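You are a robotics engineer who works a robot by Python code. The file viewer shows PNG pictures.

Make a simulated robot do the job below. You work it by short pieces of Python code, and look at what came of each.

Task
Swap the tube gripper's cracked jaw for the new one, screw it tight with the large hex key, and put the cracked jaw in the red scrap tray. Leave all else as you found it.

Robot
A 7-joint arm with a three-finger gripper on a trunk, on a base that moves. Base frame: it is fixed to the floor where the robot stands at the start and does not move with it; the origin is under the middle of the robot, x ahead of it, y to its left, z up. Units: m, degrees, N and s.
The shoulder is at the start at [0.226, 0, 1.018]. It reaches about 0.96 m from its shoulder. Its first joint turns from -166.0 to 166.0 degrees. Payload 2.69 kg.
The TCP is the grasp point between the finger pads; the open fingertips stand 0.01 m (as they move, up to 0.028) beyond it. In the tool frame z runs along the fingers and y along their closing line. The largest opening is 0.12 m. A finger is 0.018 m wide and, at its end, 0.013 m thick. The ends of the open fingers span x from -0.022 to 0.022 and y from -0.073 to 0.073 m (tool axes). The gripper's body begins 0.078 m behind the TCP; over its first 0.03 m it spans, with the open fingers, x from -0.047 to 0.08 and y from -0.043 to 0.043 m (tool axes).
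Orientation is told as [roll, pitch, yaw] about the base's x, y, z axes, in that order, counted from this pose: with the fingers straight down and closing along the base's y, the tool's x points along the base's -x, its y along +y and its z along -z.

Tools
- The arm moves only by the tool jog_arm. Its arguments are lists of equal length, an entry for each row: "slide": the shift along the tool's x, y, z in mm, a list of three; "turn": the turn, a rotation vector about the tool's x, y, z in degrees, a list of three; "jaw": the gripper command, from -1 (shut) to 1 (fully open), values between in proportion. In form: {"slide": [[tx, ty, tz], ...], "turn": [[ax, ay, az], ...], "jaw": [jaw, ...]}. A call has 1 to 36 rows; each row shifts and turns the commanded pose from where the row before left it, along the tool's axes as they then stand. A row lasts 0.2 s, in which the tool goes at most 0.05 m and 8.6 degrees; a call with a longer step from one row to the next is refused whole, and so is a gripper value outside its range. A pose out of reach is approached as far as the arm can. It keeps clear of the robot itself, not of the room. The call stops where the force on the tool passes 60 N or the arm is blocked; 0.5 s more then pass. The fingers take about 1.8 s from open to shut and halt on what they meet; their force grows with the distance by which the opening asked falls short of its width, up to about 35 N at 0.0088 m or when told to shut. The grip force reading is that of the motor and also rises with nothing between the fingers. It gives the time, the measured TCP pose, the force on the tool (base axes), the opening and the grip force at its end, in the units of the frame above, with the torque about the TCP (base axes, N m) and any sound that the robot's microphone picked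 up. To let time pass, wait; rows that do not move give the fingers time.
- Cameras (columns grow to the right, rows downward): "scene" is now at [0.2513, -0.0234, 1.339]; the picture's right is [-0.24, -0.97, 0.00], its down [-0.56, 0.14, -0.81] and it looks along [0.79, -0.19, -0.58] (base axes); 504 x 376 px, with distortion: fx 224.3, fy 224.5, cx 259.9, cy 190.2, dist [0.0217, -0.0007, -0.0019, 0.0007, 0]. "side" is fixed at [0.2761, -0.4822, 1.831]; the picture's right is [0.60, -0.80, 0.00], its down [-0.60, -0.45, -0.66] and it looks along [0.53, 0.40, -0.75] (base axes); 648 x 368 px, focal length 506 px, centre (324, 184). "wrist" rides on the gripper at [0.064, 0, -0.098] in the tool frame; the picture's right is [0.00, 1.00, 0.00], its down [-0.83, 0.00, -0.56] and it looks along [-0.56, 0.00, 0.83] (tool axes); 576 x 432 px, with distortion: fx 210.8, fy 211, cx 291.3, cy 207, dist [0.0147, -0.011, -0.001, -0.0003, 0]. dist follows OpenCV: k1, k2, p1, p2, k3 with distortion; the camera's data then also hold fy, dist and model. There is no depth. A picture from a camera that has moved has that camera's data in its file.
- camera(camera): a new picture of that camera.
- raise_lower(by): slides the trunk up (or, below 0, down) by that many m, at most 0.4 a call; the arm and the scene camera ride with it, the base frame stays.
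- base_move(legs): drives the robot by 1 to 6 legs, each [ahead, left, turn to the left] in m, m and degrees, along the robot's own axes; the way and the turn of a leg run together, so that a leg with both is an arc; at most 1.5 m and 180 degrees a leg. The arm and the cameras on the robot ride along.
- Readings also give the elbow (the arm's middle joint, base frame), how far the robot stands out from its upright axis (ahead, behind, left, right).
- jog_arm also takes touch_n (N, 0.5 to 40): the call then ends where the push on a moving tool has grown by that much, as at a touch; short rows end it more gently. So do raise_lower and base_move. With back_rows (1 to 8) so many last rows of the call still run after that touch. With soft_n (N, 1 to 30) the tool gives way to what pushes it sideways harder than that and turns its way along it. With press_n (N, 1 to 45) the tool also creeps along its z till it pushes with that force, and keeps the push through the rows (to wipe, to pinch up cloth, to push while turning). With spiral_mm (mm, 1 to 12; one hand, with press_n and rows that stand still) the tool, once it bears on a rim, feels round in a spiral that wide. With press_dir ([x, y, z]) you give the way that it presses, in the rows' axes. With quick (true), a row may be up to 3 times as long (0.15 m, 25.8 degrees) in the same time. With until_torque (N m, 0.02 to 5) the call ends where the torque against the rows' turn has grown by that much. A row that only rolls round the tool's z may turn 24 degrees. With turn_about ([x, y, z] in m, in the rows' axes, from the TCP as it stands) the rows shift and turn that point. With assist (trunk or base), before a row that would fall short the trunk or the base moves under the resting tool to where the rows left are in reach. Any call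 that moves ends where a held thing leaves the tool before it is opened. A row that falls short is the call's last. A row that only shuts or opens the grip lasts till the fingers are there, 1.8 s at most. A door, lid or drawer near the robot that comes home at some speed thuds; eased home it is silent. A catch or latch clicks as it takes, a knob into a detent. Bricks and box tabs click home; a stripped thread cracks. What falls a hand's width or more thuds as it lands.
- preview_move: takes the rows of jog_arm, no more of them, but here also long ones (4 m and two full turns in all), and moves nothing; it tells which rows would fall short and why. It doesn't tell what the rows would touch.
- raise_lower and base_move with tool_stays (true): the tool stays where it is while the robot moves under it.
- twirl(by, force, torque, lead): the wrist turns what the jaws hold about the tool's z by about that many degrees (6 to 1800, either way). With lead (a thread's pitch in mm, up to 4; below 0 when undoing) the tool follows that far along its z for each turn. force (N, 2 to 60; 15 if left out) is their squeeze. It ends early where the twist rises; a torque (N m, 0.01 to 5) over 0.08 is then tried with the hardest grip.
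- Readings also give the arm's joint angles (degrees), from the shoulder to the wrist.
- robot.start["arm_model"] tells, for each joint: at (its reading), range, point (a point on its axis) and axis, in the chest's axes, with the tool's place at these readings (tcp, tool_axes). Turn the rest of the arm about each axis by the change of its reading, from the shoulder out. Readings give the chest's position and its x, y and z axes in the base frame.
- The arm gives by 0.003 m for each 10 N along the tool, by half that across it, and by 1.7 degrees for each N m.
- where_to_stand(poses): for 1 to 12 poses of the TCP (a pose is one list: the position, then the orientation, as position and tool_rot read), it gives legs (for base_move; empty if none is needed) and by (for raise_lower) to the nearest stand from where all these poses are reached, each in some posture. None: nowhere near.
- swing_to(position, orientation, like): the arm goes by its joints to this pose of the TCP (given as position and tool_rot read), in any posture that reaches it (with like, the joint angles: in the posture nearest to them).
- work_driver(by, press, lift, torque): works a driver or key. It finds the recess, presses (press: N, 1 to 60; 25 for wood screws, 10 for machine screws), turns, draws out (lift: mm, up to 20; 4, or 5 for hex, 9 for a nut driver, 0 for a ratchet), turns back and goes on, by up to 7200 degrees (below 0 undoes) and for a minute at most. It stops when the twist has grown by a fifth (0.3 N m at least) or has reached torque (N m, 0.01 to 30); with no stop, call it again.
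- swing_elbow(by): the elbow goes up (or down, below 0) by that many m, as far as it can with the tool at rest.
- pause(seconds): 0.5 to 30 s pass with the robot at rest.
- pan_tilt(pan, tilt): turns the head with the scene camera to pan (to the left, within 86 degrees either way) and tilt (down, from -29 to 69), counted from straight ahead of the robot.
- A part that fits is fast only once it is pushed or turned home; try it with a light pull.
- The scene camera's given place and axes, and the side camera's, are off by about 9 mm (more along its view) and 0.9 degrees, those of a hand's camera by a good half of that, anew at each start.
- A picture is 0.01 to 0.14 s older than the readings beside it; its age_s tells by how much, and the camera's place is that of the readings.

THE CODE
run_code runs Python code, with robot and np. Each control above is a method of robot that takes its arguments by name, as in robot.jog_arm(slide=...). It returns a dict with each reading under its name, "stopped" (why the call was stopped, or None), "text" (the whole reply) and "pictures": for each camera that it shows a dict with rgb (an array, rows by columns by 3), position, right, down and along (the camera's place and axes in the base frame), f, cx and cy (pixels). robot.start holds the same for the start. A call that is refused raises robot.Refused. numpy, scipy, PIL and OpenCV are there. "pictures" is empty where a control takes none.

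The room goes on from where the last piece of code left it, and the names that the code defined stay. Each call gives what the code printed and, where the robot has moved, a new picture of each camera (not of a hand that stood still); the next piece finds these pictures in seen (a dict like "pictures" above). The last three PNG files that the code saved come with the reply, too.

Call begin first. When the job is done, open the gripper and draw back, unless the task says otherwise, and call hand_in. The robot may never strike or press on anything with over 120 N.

Request:
begin()

```text
The code runs in /workdir/runs/start0.
time_s: 0.0
position: [0.3914, -0.2685, 1.0989]
tool_rot: [-0.1, -0.1, -0.1]
wrist_force: [-0.1, -0.3, -0.3]
torque: [-0.01, 0.0, -0.02]
gripper_width: 0.12
grasp_force: 0.1
joint angles: [-11.9, 117.2, 52.2, 115.2, 47.4, 107.4, 60.4]
elbow: [0.5362, 0.0386, 1.2011]
trunk travel left (down, up): [-0.595, 0.018]
robot x, y, heading: [-0.0034, 0.0015, 0.2]
stands out: [0.614, 0.306, 0.306, 0.35]
chest position: [0.1248, -0.0004, 1.0187]
chest axes: [[1.0, 0.0, 0.0], [0.0, 1.0, 0.0], [0.0, 0.0, 1.0]]
head pan, tilt: [-13.8, 35.5]
at 0 s; pictures: scene, wrist, side
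```

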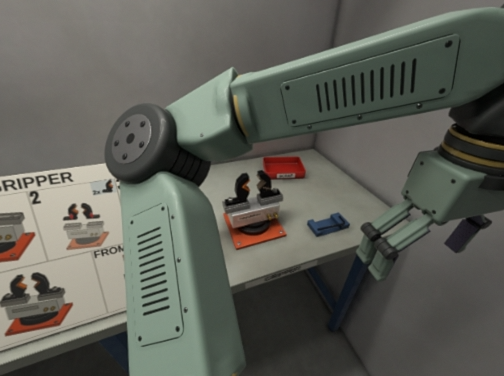

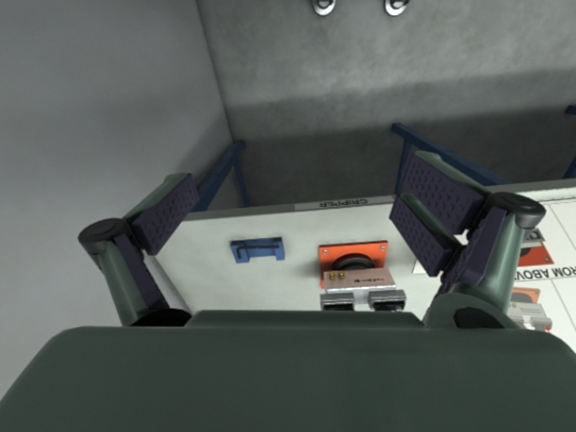

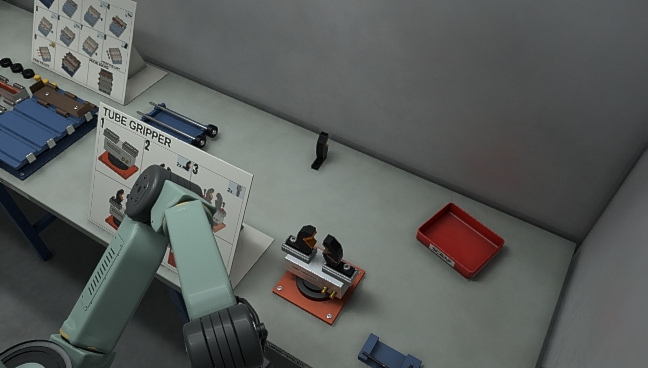

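```python
import json, os
from PIL import Image
s=robot.start
for k,v in s.items():
    if k!='pictures': print(k, v)
for k,v in s['pictures'].items():
    print(k,{a:b for a,b in v.items() if a!='rgb'})
    im=Image.fromarray(v['rgb']); im.resize((im.width*3,im.height*3),Image.LANCZOS).save(f'{k}_big.png')
print(os.listdir('.'))
print([a for a in dir(robot) if not a.startswith('_')])
```

```text
stopped None
text time_s: 0.0
position: [0.3914, -0.2685, 1.0989]
tool_rot: [-0.1, -0.1, -0.1]
wrist_force: [-0.1, -0.3, -0.3]
torque: [-0.01, 0.0, -0.02]
gripper_width: 0.12
grasp_force: 0.1
joint angles: [-11.9, 117.2, 52.2, 115.2, 47.4, 107.4, 60.4]
elbow: [0.5362, 0.0386, 1.2011]
trunk travel left (down, up): [-0.595, 0.018]
robot x, y, heading: [-0.0034, 0.0015, 0.2]
stands out: [0.614, 0.306, 0.306, 0.35]
chest position: [0.1248, -0.0004, 1.0187]
chest axes: [[1.0, 0.0, 0.0], [0.0, 1.0, 0.0], [0.0, 0.0, 1.0]]
head pan, tilt: [-13.8, 35.5]
time_s 0.0
position [0.3914, -0.2685, 1.0989]
tool_rot [-0.1, -0.1, -0.1]
wrist_force [-0.1, -0.3, -0.3]
torque [-0.01, 0.0, -0.02]
gripper_width 0.12
grasp_force 0.1
joint angles [-11.9, 117.2, 52.2, 115.2, 47.4, 107.4, 60.4]
elbow [0.5362, 0.0386, 1.2011]
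trunk travel left (down, up) [-0.595, 0.018]
robot x, y, heading [-0.0034, 0.0015, 0.2]
stands out [0.614, 0.306, 0.306, 0.35]
chest position [0.1248, -0.0004, 1.0187]
chest axes [[1.0, 0.0, 0.0], [0.0, 1.0, 0.0], [0.0, 0.0, 1.0]]
head pan, tilt [-13.8, 35.5]
arm_model {'at': [-11.92, 117.19, 52.15, 115.2, 47.39, 107.4, 60.43], 'range': [[-164.0, 164.0], [-66.0, 124.0], [-147.0, 147.0], [2.0, 147.0], [-164.0, 164.0], [-115.0, 115.0], [-172.0, 172.0]], 'point': [[0.1, 0.0, 0.1], [0.1, 0.0, 0.0], [0.194, 0.0198, 0.0493], [0.4094, 0.0369, 0.1837], [0.3812, -0.0653, 0.241], [0.2659, -0.2685, 0.3142], [0.2659, -0.2685, 0.2442]], 'axis': [[0.0, 0.0, -1.0], [0.2066, -0.9784, 0.0], [0.8703, 0.1838, 0.4569], [0.4798, -0.5258, -0.7024], [-0.4712, -0.8297, 0.2992], [0.8695, -0.4938, -0.0002], [-0.0003, -0.0001, -1.0]], 'slides': [False, False, False, False, False, False, False], 'tcp': [0.2658, -0.2685, 0.0788], 'tool_axes': [[-1.0, 0.0005, 0.0003], [0.0005, 1.0, -0.0001], [-0.0003, -0.0001, -1.0]]}
scene {'position': array([ 0.2513, -0.0234,  1.339 ]), 'right': array([-0.2392, -0.971 ,  0.    ]), 'down': array([-0.5635,  0.1388, -0.8144]), 'along': array([ 0.7907, -0.1948, -0.5803]), 'f': 224.3, 'cx': 259.9, 'cy': 190.2, 'fy': 224.5, 'dist': array([ 0.0217, -0.0007, -0.0019,  0.0007,  0.    ]), 'model': 'radial', 'age_s': 0.032}
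wrist {'position': array([ 0.3268, -0.2682,  1.1961]), 'right': array([-5.2e-03,  1.0e+00, -2.0e-04]), 'down': array([0.8316, 0.0045, 0.5553]), 'along': array([ 0.5553,  0.0027, -0.8316]), 'f': 210.8, 'cx': 291.3, 'cy': 207.0, 'fy': 211.0, 'dist': array([ 0.0147, -0.011 , -0.001 , -0.0003,  0.    ]), 'model': 'radial', 'age_s': 0.017}
side {'position': array([ 0.2761, -0.4822,  1.831 ]), 'right': array([ 0.6044, -0.7967,  0.    ]), 'down': array([-0.5979, -0.4536, -0.6609]), 'along': array([ 0.5265,  0.3994, -0.7505]), 'f': 505.5, 'cx': 324.0, 'cy': 184.0, 'age_s': 0.064}
['now.json', '.link', '.new', 'wrist_big.png', '.mark', 'side_big.png', '.shown', 'printed.txt', 'scene_big.png', 'pics']
['Refused', 'start']
at 0 s; pictures: scene_big.png, wrist_big.png, side_big.png
```

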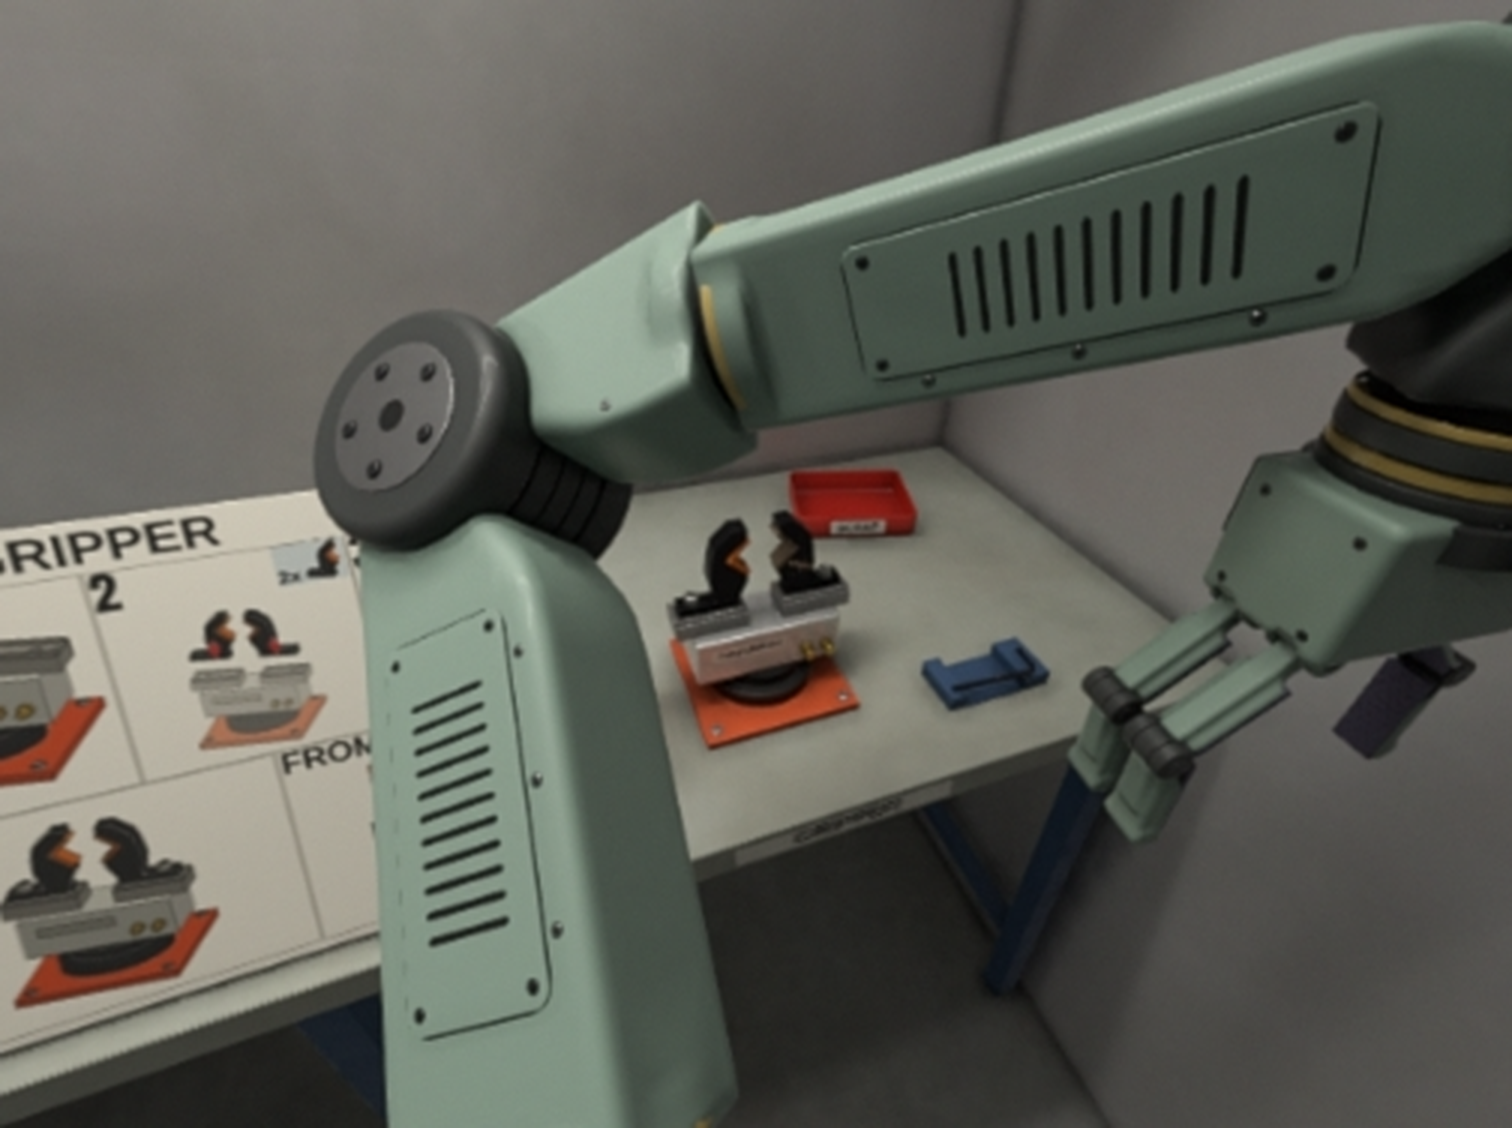

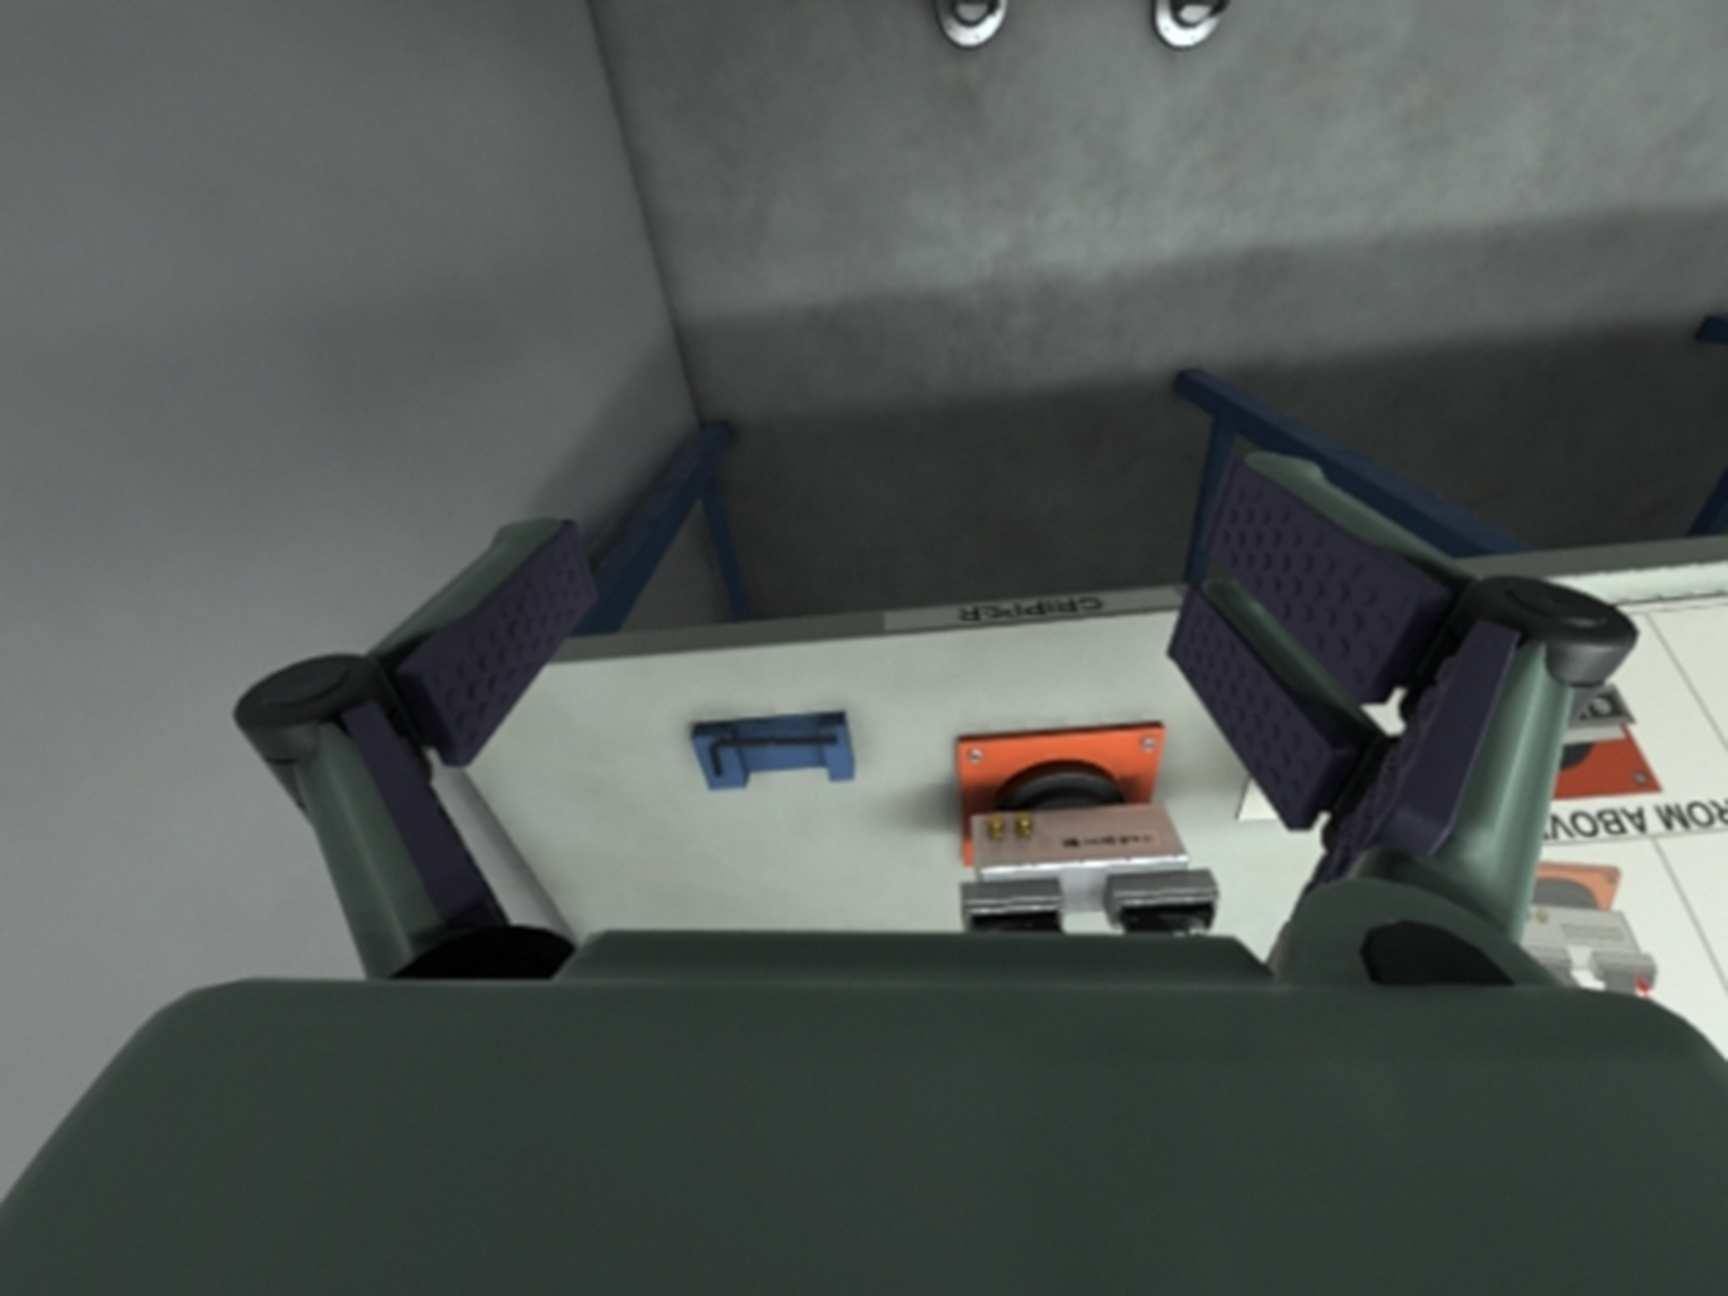

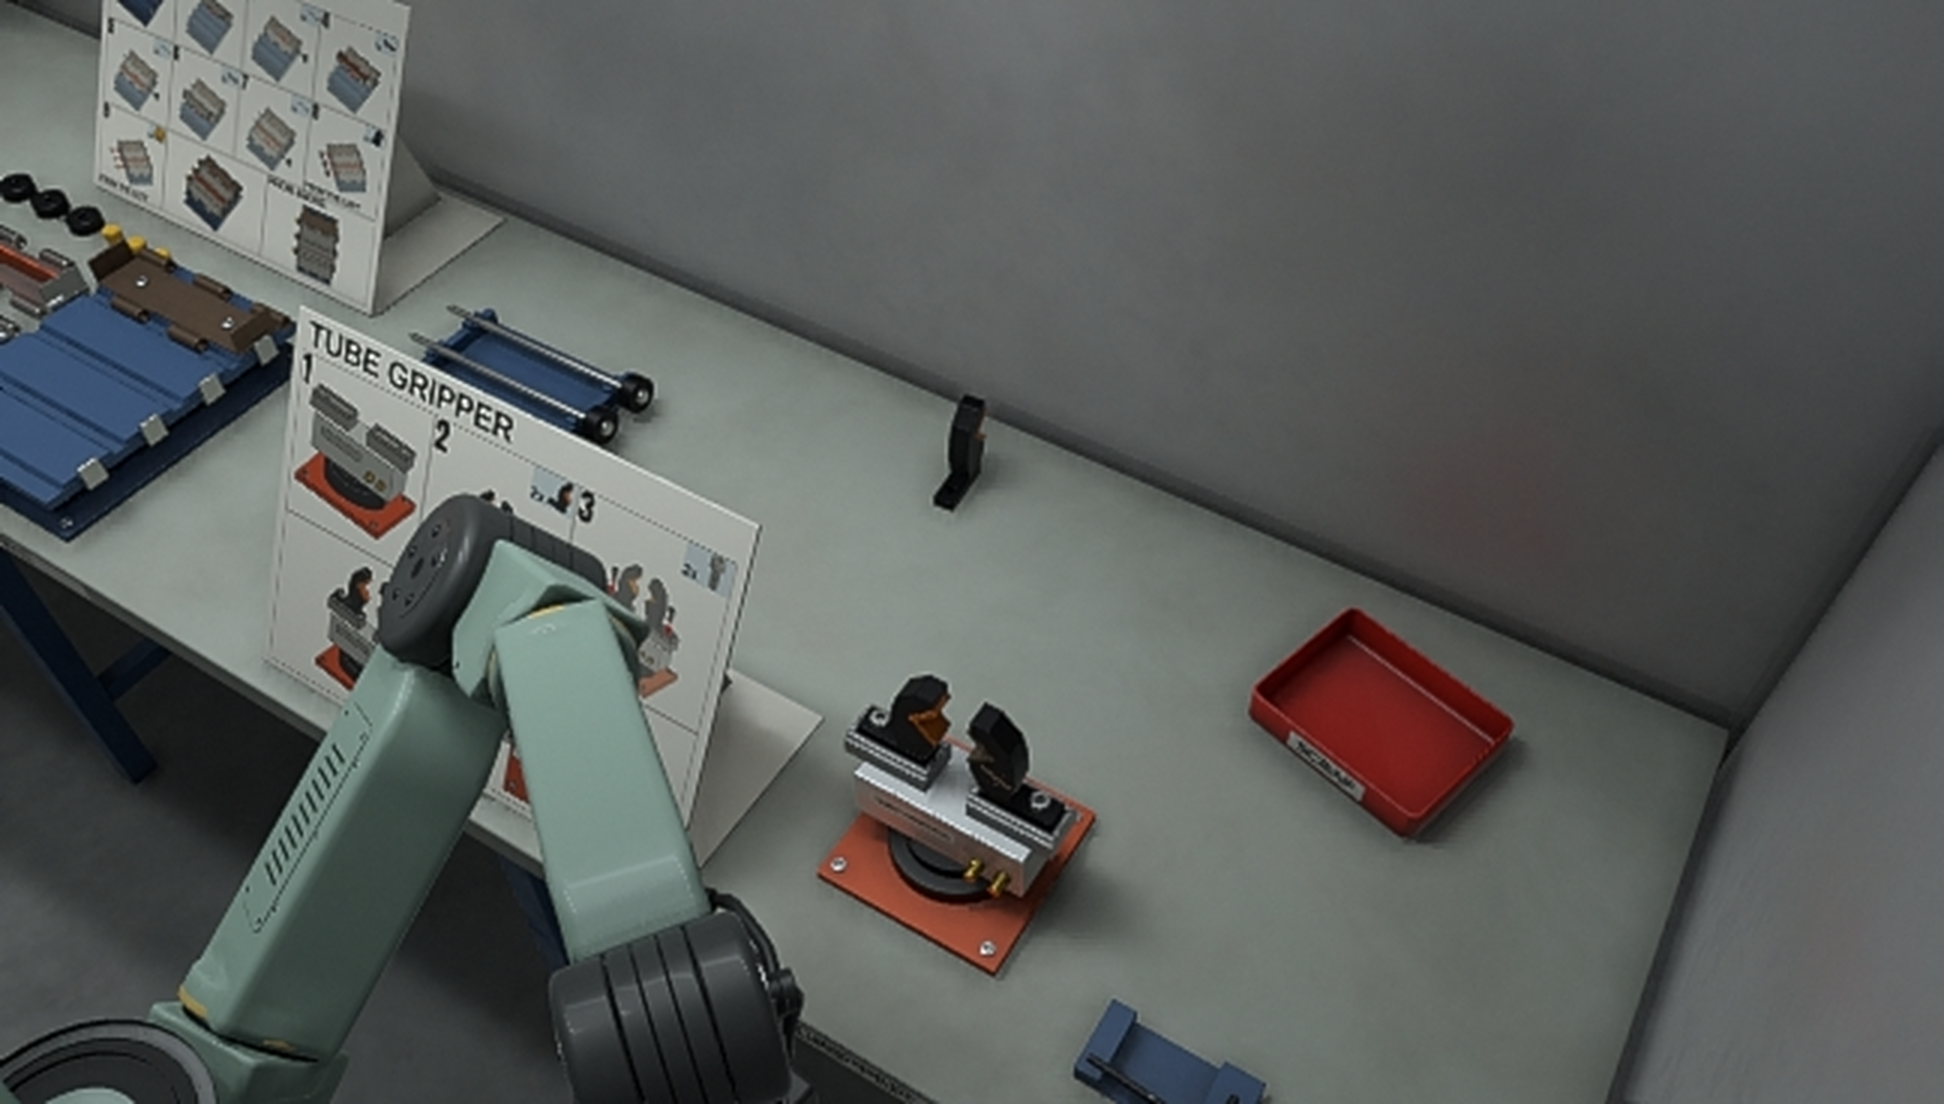

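```python
import cv2
from scipy.spatial.transform import Rotation as Rot
from PIL import ImageDraw
np.set_printoptions(precision=4,suppress=True,linewidth=160)
R0=np.diag([-1.,1,-1])
def rpy2R(rpy): return Rot.from_euler('xyz',rpy,degrees=True).as_matrix()@R0
def R2rpy(R): return Rot.from_matrix(R@R0.T).as_euler('xyz',degrees=True)
def Kof(c): return np.array([[c['f'],0,c['cx']],[0,c.get('fy',c['f']),c['cy']],[0,0,1.]])
def camR(c):
    M=np.array([c['right'],c['down'],c['along']],float).T
    u,_,vt=np.linalg.svd(M); return u@vt
def ray(c,uv):
    p=cv2.undistortPoints(np.array([[uv]],float),Kof(c),np.array(c.get('dist',np.zeros(5)),float))[0,0]
    d=camR(c)@np.array([p[0],p[1],1]); return np.array(c['position'],float),d/np.linalg.norm(d)
def proj(c,P):
    P=np.atleast_2d(np.array(P,float)); Q=(P-c['position'])@camR(c)
    uv,_=cv2.projectPoints(Q,np.zeros(3),np.zeros(3),Kof(c),np.array(c.get('dist',np.zeros(5)),float))
    return uv[:,0]
def onz(c,uv,z):
    o,d=ray(c,uv); return o+d*(z-o[2])/d[2]
def tri(obs):
    A=np.zeros((3,3));b=np.zeros(3);rs=[ray(c,uv) for c,uv in obs]
    for o,d in rs:
        M=np.eye(3)-np.outer(d,d);A+=M;b+=M@o
    P=np.linalg.solve(A,b)
    return P,[round(float(np.linalg.norm(np.cross(P-o,d))),4) for o,d in rs]
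S=robot.start['pictures']
def b3(u,v): return ((u+.5)/3-.5,(v+.5)/3-.5)
print('plate front right',tri([(S['scene'],b3(857,706)),(S['wrist'],b3(958,740)),(S['side'],b3(996,970))]))
print('plate front left',tri([(S['scene'],b3(711,745)),(S['wrist'],b3(1163,725)),(S['side'],b3(819,873))]))
print('tray front right top',tri([(S['scene'],b3(914,513)),(S['side'],b3(1412,818))]))
print('corner',tri([(S['scene'],b3(941,447)),(S['side'],b3(1728,733))]))
print('right screw',tri([(S['scene'],b3(825,572)),(S['side'],b3(1040,800))]))
print('left screw',tri([(S['scene'],b3(690,598)),(S['side'],b3(880,716))]))
print('holder back left',tri([(S['scene'],b3(922,660)),(S['side'],b3(1116,1000)),(S['wrist'],b3(853,779))]))
```

```text
plate front right (array([ 0.6688, -0.2044,  0.8519]), [0.0073, 0.0047, 0.003])
plate front left (array([ 0.6479, -0.0593,  0.8593]), [0.0081, 0.0064, 0.0029])
tray front right top (array([ 0.9357, -0.3778,  0.8892]), [0.0107, 0.0107])
corner (array([ 1.1824, -0.5356,  0.8514]), [0.0117, 0.0117])
right screw (array([ 0.7359, -0.1884,  0.9718]), [0.0039, 0.0039])
left screw (array([ 0.7233, -0.061 ,  0.9738]), [0.0046, 0.0046])
holder back left (array([ 0.6972, -0.284 ,  0.8655]), [0.0099, 0.0056, 0.0051])
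at 0 s; pictures: none, as the robot has not moved
```

```python
sd=S['side']
for n,uv,z in [('newjaw foot',(945,508),.85),('newjaw toe',(975,475),.85),('card bl',(266,660),.85),('card br',(690,875),.85),('card back r',(822,718),.85),('wall',(1000,420),.85),('tray',(1380,745),.85),('front edge',(800,1025),.85),('edge l',(10,535),.85),('right edge',(1610,1100),.85)]:
    print(n,onz(sd,b3(*uv),z))
for z in (1.05,1.1,1.15): print('card top r',z,onz(sd,b3(760,525),z))
print('key',onz(S['wrist'],b3(835,740),.87),onz(S['wrist'],b3(715,742),.87),onz(S['wrist'],b3(720,775),.87))
last=dict(robot.start)
JAW=[1.0]
def upd(r):
    global last
    if 'position' in r: last=r
    return r
def pose(): return np.array(last['position'],float),rpy2R(last['tool_rot'])
def brief(r):
    print('t',r.get('time_s'),'pos',r.get('position'),'rot',r.get('tool_rot'),'F',r.get('wrist_force'),'T',r.get('torque'),'w',r.get('gripper_width'),'g',r.get('grasp_force'),'q',r.get('joint angles'),'stopped',r.get('stopped'))
    known=('time_s','position','tool_rot','wrist_force','torque','gripper_width','grasp_force','joint angles','elbow','trunk travel','robot x','stands out','chest','head pan')
    for l in r['text'].split('\n'):
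        if l.strip() and not l.startswith(known): print('   |',l)
def rows_to(p,R,p0=None,R0_=None,step=0.03,astep=6.,jaw=None):
    if p0 is None: p0,R0_=pose()
    p=np.array(p,float)
    rv=Rot.from_matrix(R0_.T@R).as_rotvec(degrees=True)
    n=int(max(1,np.ceil(np.linalg.norm(p-p0)/step),np.ceil(np.linalg.norm(rv)/astep)))
    sl=[];tu=[];Rc=R0_.copy()
    for i in range(n):
        sl.append((Rc.T@(p-p0)/n*1000).tolist());tu.append((rv/n).tolist())
        Rc=Rc@Rot.from_rotvec(rv/n,degrees=True).as_matrix()
    return sl,tu,[JAW[0] if jaw is None else jaw]*n
def goto(p,R=None,step=0.03,astep=6.,quiet=False,**kw):
    if R is None: R=pose()[1]
    R=np.array(R,float)
    if R.shape==(3,): R=rpy2R(R)
    sl,tu,j=rows_to(p,R,step=step,astep=astep)
    for i in range(0,len(sl),36):
        r=upd(robot.jog_arm(slide=sl[i:i+36],turn=tu[i:i+36],jaw=j[i:i+36],**kw))
        if r['stopped']: break
    if not quiet or r['stopped']: brief(r)
    return r
def prev(p,R,**k):
    R=np.array(R,float)
    if R.shape==(3,): R=rpy2R(R)
    sl,tu,j=rows_to(p,R,step=0.05,astep=8.5)
    r=robot.preview_move(slide=sl[:36],turn=tu[:36],jaw=j[:36]); print(r['text']); return r
def cam(n): return robot.camera(camera=n)['pictures'][n]
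def save(c,name,box=None,k=3,pts=None,grid=None,gamma=1.0):
    a=c['rgb']
    if gamma!=1: a=(255*(a/255.)**gamma).astype(np.uint8)
    im=Image.fromarray(a)
    if box is None: box=(0,0,im.width,im.height)
    box=tuple(int(b) for b in box)
    im=im.crop(box); im=im.resize((im.width*k,im.height*k),Image.BICUBIC)
    d=ImageDraw.Draw(im)
    if grid:
        for u in range((box[0]//grid+1)*grid,box[2],grid):
            x=(u-box[0]+.5)*k; d.line([(x,0),(x,8)],fill=(255,255,0)); d.text((x+2,8),str(u),fill=(255,255,0))
        for v in range((box[1]//grid+1)*grid,box[3],grid):
            y=(v-box[1]+.5)*k; d.line([(0,y),(8,y)],fill=(255,255,0)); d.text((10,y-5),str(v),fill=(255,255,0))
    if pts is not None:
        for u,v in pts:
            x=(u-box[0]+.5)*k;y=(v-box[1]+.5)*k
            d.line([(x-5,y),(x+5,y)],fill=(0,255,0));d.line([(x,y-5),(x,y+5)],fill=(0,255,0))
    im.save(name+'.png')
prev([0.66,-0.33,1.05],[0,0,8])
```

```text
newjaw foot [0.9916 0.0917 0.85  ]
newjaw toe [1.0402 0.0952 0.85  ]
card bl [0.5254 0.4271 0.85  ]
card br [0.5919 0.0153 0.85  ]
card back r [0.7548 0.03   0.85  ]
wall [1.1114 0.1199 0.85  ]
tray [ 0.997  -0.3315  0.85  ]
front edge [ 0.5546 -0.124   0.85  ]
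edge l [0.474  0.7208 0.85  ]
right edge [ 0.8363 -0.5803  0.85  ]
card top r 1.05 [0.7549 0.0676 1.05  ]
card top r 1.1 [0.7243 0.0324 1.1   ]
card top r 1.15 [ 0.6936 -0.0028  1.15  ]
key [ 0.6451 -0.2949  0.87  ] [ 0.6474 -0.38    0.87  ] [ 0.681  -0.3808  0.87  ]
every row is in reach
at 0 s; pictures: scene, wrist, side
```

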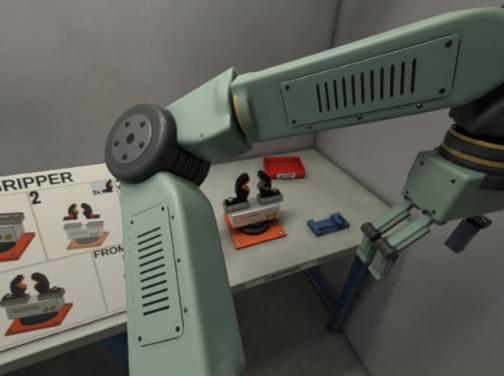

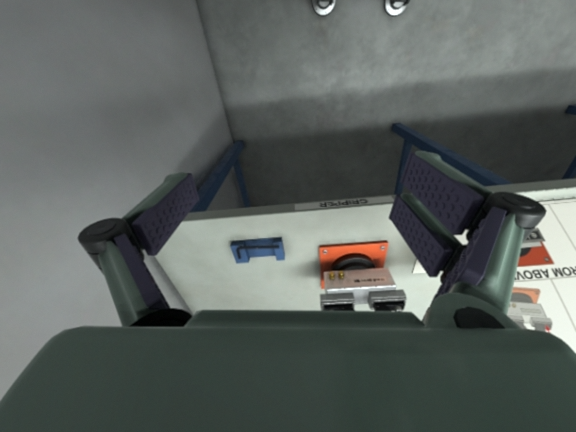

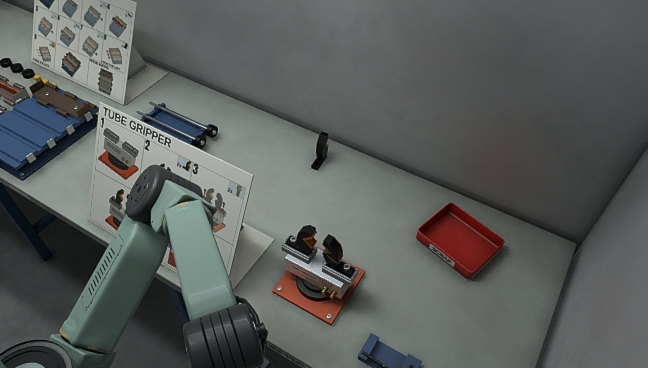

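```python
r=upd(robot.base_move(legs=[[0,-0.15,0]])); print(r['text'])
r=upd(robot.pan_tilt(pan=40,tilt=35)); 
c=cam('scene'); save(c,'a',k=3,grid=50)
```

```text
time_s: 1.9
position: [0.3919, -0.4179, 1.0971]
tool_rot: [-0.1, -0.1, -0.1]
wrist_force: [-0.3, -0.5, 0.9]
torque: [-0.02, 0.01, 0.0]
gripper_width: 0.12
grasp_force: 0.1
joint angles: [-11.9, 117.2, 52.2, 115.2, 47.4, 107.4, 60.4]
elbow: [0.5344, -0.1151, 1.2025]
trunk travel left (down, up): [-0.595, 0.018]
robot x, y, heading: [0.0004, -0.1459, -0.1]
stands out: [0.613, 0.306, 0.306, 0.35]
chest position: [0.1267, -0.1492, 1.0188]
chest axes: [[1.0, 0.0, 0.0], [0.0, 1.0, -0.0002], [0.0, 0.0002, 1.0]]
head pan, tilt: [-13.8, 35.5]
at 4 s; pictures: scene, wrist, side, a.png
```

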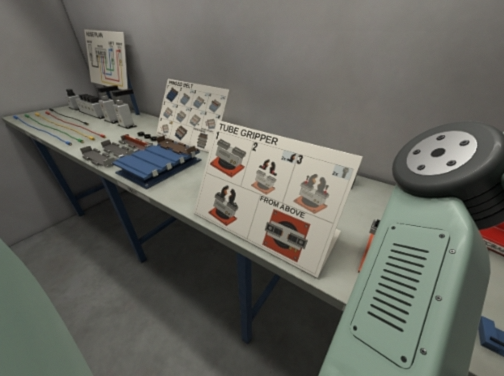

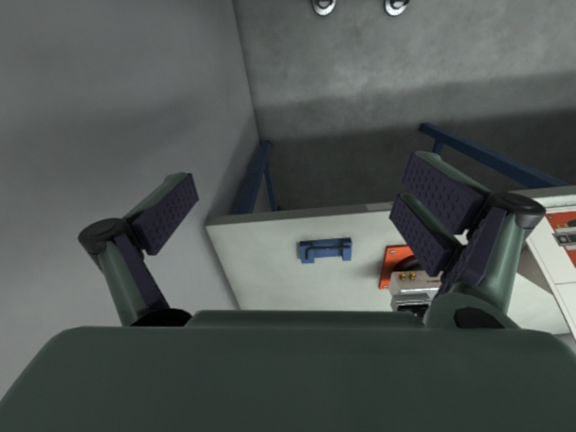

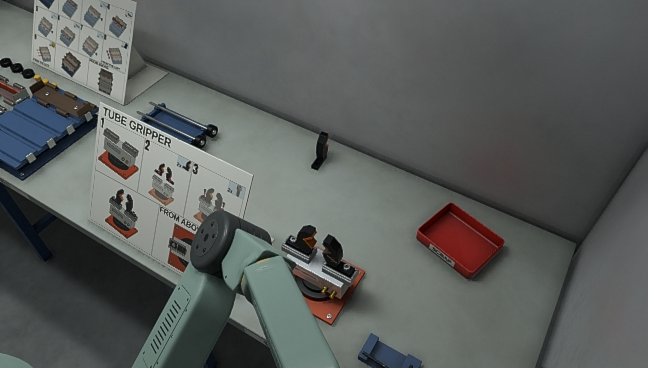

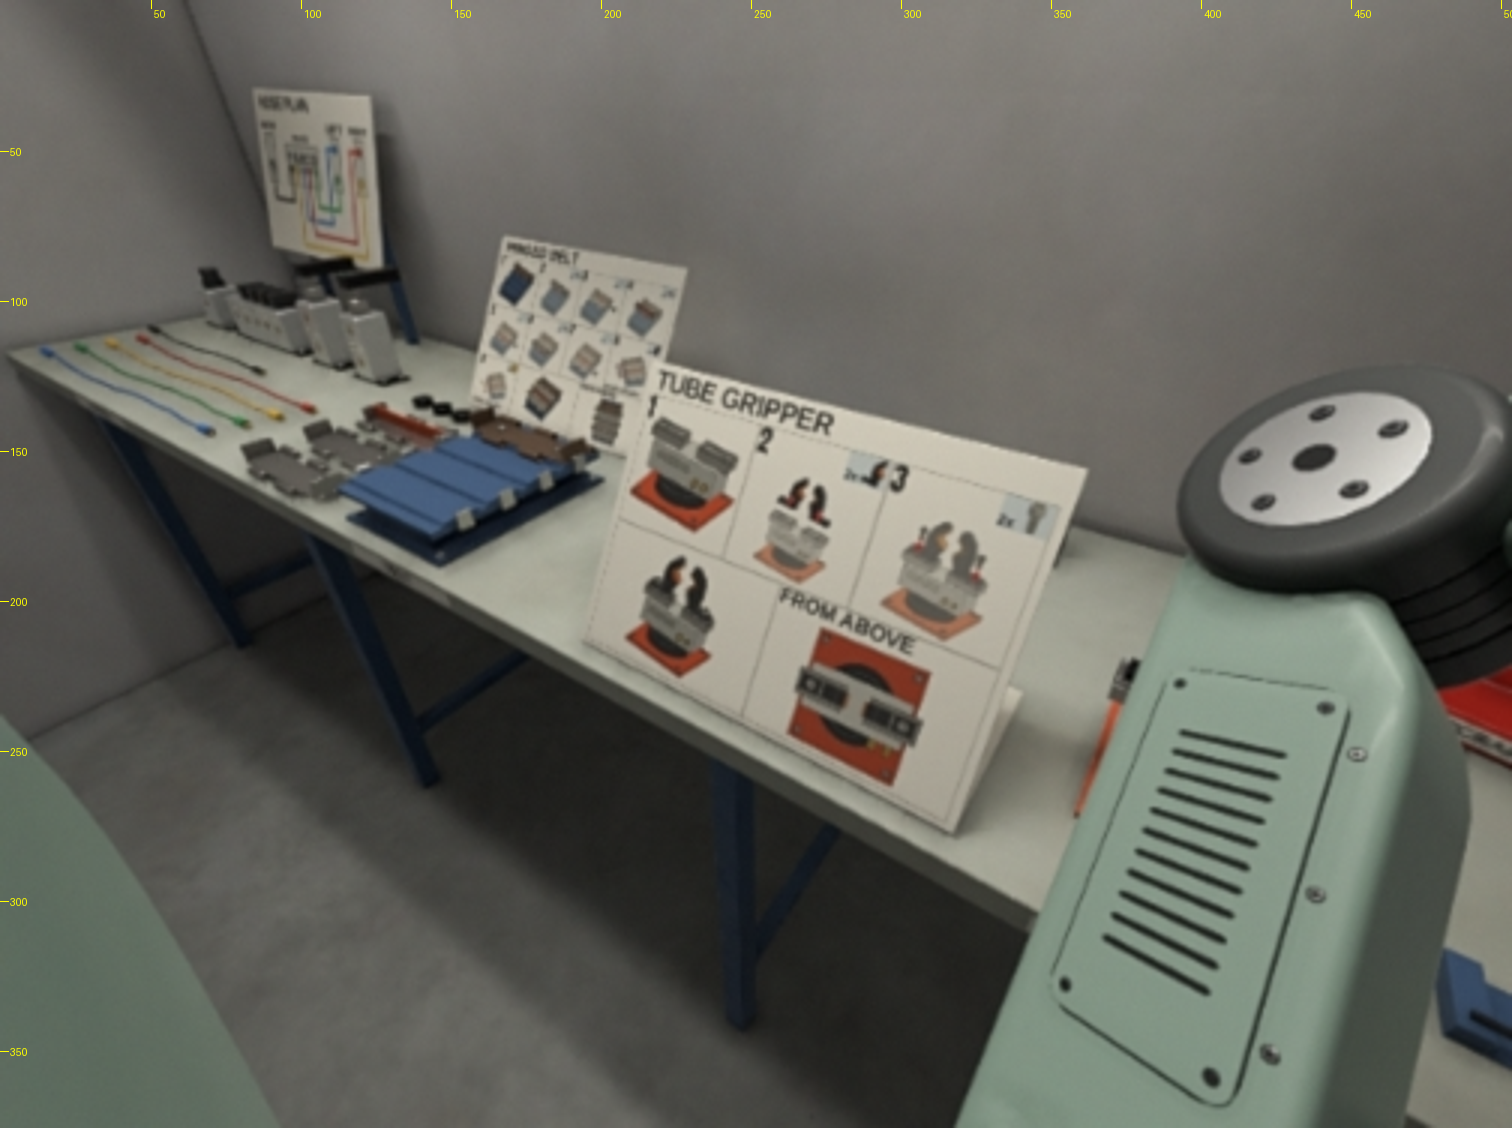

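```python
print('card top right',tri([(c,b3(1087,469)),(S['side'],b3(760,525))]))
print('card bot right',tri([(c,b3(955,833)),(S['side'],b3(690,875))]))
robot.pan_tilt(pan=-10,tilt=45)
r=goto([0.52,-0.36,1.08],[0,0,8]); print(r['elbow'])
r=goto([0.66,-0.335,0.98],[0,0,8]); print(r['elbow'])
W1=cam('wrist'); save(W1,'a',box=(150,80,440,320),k=5,grid=20)
```

```text
card top right (array([0.7156, 0.0248, 1.117 ]), [0.0036, 0.0036])
card bot right (array([0.5966, 0.0235, 0.8253]), [0.0047, 0.0047])
t 6.6 pos [0.5198, -0.3591, 1.0792] rot [0.2, 0.4, 8.1] F [0.3, -0.2, -0.8] T [-0.02, 0.01, -0.01] w 0.12 g 0.2 q [-26.5, 110.9, 55.7, 110.6, 55.5, 111.6, 74.5] stopped None
   | joints allow a turn about the tool's z of: [100.0, -250.0]
[0.5355, -0.0292, 1.1633]
t 8.3 pos [0.6609, -0.3351, 0.9804] rot [0.0, -0.2, 8.0] F [-0.9, -0.1, 0.3] T [0.03, -0.01, -0.01] w 0.12 g 0.1 q [-30.3, 105.8, 73.4, 101.3, 71.1, 102.5, 96.7] stopped None
   | joints allow a turn about the tool's z of: [70.0, -270.0]
[0.5377, -0.0046, 1.1271]
at 8 s; pictures: scene, wrist, side, a.png
```

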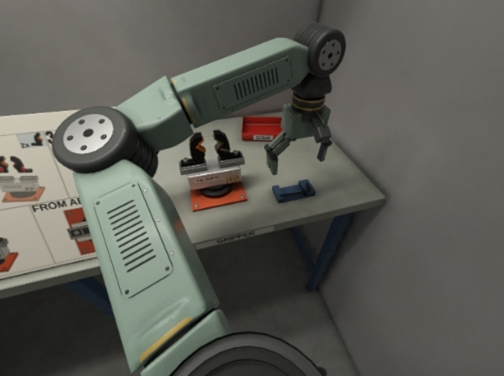

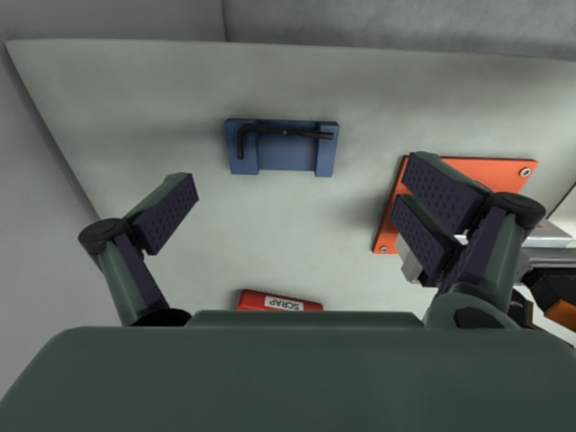

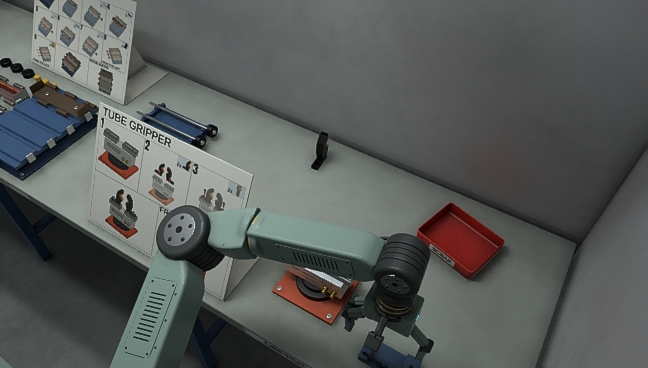

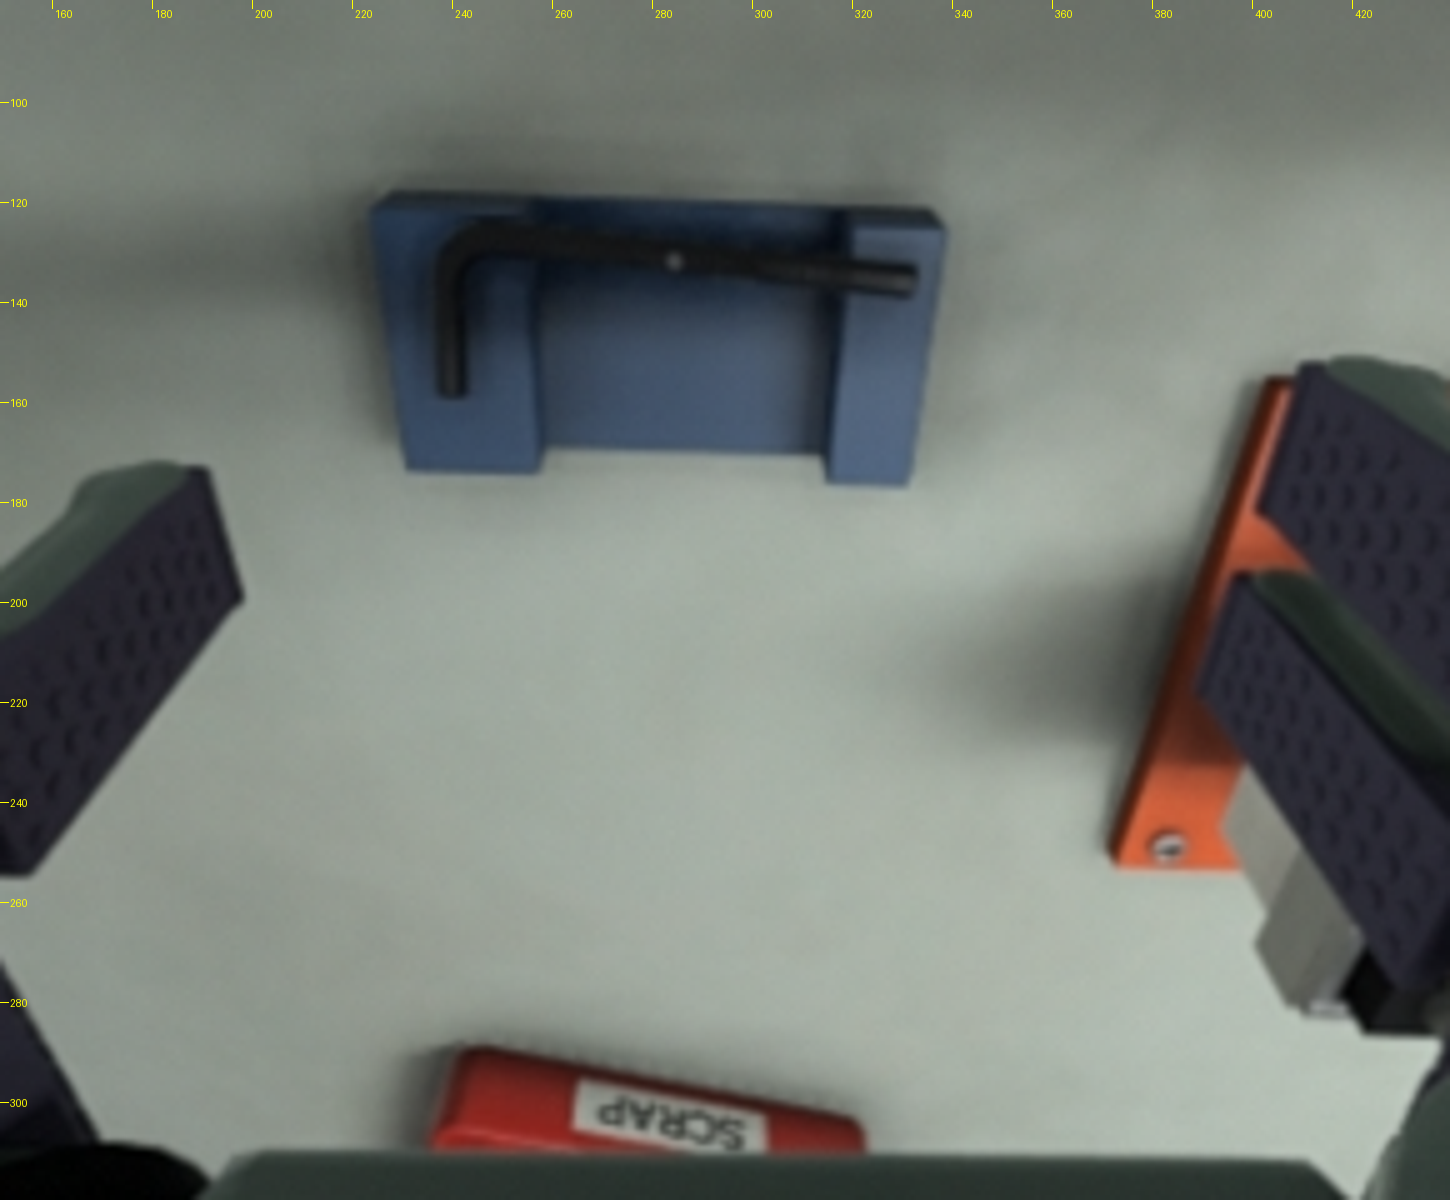

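```python
from scipy.optimize import least_squares
AM=robot.start['arm_model']
q_at=np.array(AM['at']);PT=np.array(AM['point']);AX=np.array(AM['axis']);AX/=np.linalg.norm(AX,axis=1)[:,None]
RNG=np.array(AM['range']);TCP0=np.array(AM['tcp']);TA=np.array(AM['tool_axes']).T
def chest(r=None):
    r=r or last
    return np.array(r['chest position'],float),np.array(r['chest axes'],float).T
def fk(q,ch=None,full=False):
    cp,cR=ch or chest()
    R=np.eye(3);t=np.zeros(3);pts=[]
    for i in range(7):
        pts.append(R@PT[i]+t)
        Ri=Rot.from_rotvec(AX[i]*np.radians(q[i]-q_at[i])).as_matrix()
        t=t+R@(PT[i]-Ri@PT[i]);R=R@Ri
    p=cp+cR@(R@TCP0+t);Rt=cR@R@TA
    if full: return p,Rt,[cp+cR@x for x in pts]
    return p,Rt
def ik(p,R,q0,ch=None,w=0.02,margin=3):
    R=np.array(R,float)
    if R.shape==(3,): R=rpy2R(R)
    q0=np.clip(np.array(q0,float),RNG[:,0]+margin+.1,RNG[:,1]-margin-.1)
    def f(q):
        pp,RR=fk(q,ch)
        return np.r_[(pp-p)*1000,Rot.from_matrix(R.T@RR).as_rotvec(degrees=True)*3,w*(q-q0)]
    s=least_squares(f,q0,bounds=(RNG[:,0]+margin,RNG[:,1]-margin))
    return s.x,np.linalg.norm(s.fun[:3]),np.linalg.norm(s.fun[3:6])/3
print(fk(last['joint angles'],full=True),last['position'],last['elbow'])
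for p in [(0.66,-0.335,0.98),(0.735,-0.19,1.08),(0.735,-0.19,1.13),(0.735,-0.19,0.98)]:
    q,e1,e2=ik(np.array(p),[0,0,8],[40,105,-70,100,-70,100,-50])
    print(p,q.round(0),round(e1,1),round(e2,1),fk(q,full=True)[2][3])
```

```text
(array([ 0.6621, -0.3362,  0.9811]), array([[-0.9904, -0.1378,  0.0047],
       [-0.1378,  0.9905,  0.0015],
       [-0.0049,  0.0008, -1.    ]]), [array([ 0.2272, -0.1514,  1.1196]), array([ 0.2272, -0.1514,  1.0196]), array([ 0.3169, -0.099 ,  1.049 ]), array([ 0.5409, -0.0072,  1.1273]), array([ 0.6008, -0.1052,  1.1636]), array([ 0.661 , -0.3366,  1.2165]), array([ 0.6613, -0.3365,  1.1465])]) [0.6609, -0.3351, 0.9804] [0.5377, -0.0046, 1.1271]
(0.66, -0.335, 0.98) [  73.   96.  -66.  102.  -78.  112. -156.] 0.0 0.0 [ 0.3617 -0.4828  1.0739]
(0.735, -0.19, 1.08) [  50.  113.  -69.   82.  -69.  112. -147.] 0.0 0.0 [ 0.4644 -0.3801  1.1688]
(0.735, -0.19, 1.13) [  49.  121.  -73.   75.  -62.  112. -152.] 0.3 0.2 [ 0.4516 -0.3582  1.2138]
(0.735, -0.19, 0.98) [  51.   99.  -70.   93.  -79.  109. -142.] 0.0 0.0 [ 0.4739 -0.4065  1.0896]
at 8 s; pictures: none, as the robot has not moved
```

```python
r=goto([0.70,-0.33,1.07],[0,0,50]); print(r['elbow'])
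r=goto([0.745,-0.26,1.07],[0,0,98]); print(r['elbow'])
W2=cam('wrist'); save(W2,'a',box=(190,100,400,320),k=6,grid=20)
```

```text
t 10.3 pos [0.6985, -0.3301, 1.0716] rot [0.0, -0.1, 49.9] F [-0.2, -0.3, -0.4] T [0.01, -0.01, -0.03] w 0.12 g 0.1 q [-27.1, 116.4, 74.2, 84.4, 64.2, 106.7, 65.3] stopped None
   | joints allow a turn about the tool's z of: [110.0, -240.0]
[0.526, -0.0368, 1.1874]
t 12.4 pos [0.7447, -0.2594, 1.0685] rot [-0.1, 0.2, 98.1] F [-0.4, -0.9, -0.1] T [0.0, -0.01, -0.01] w 0.12 g 0.0 q [-33.0, 117.8, 78.4, 78.5, 64.0, 105.3, 29.9] stopped None
   | joints allow a turn about the tool's z of: [140.0, -200.0]
[0.5082, -0.0086, 1.1926]
at 12 s; pictures: scene, wrist, side, a.png
```

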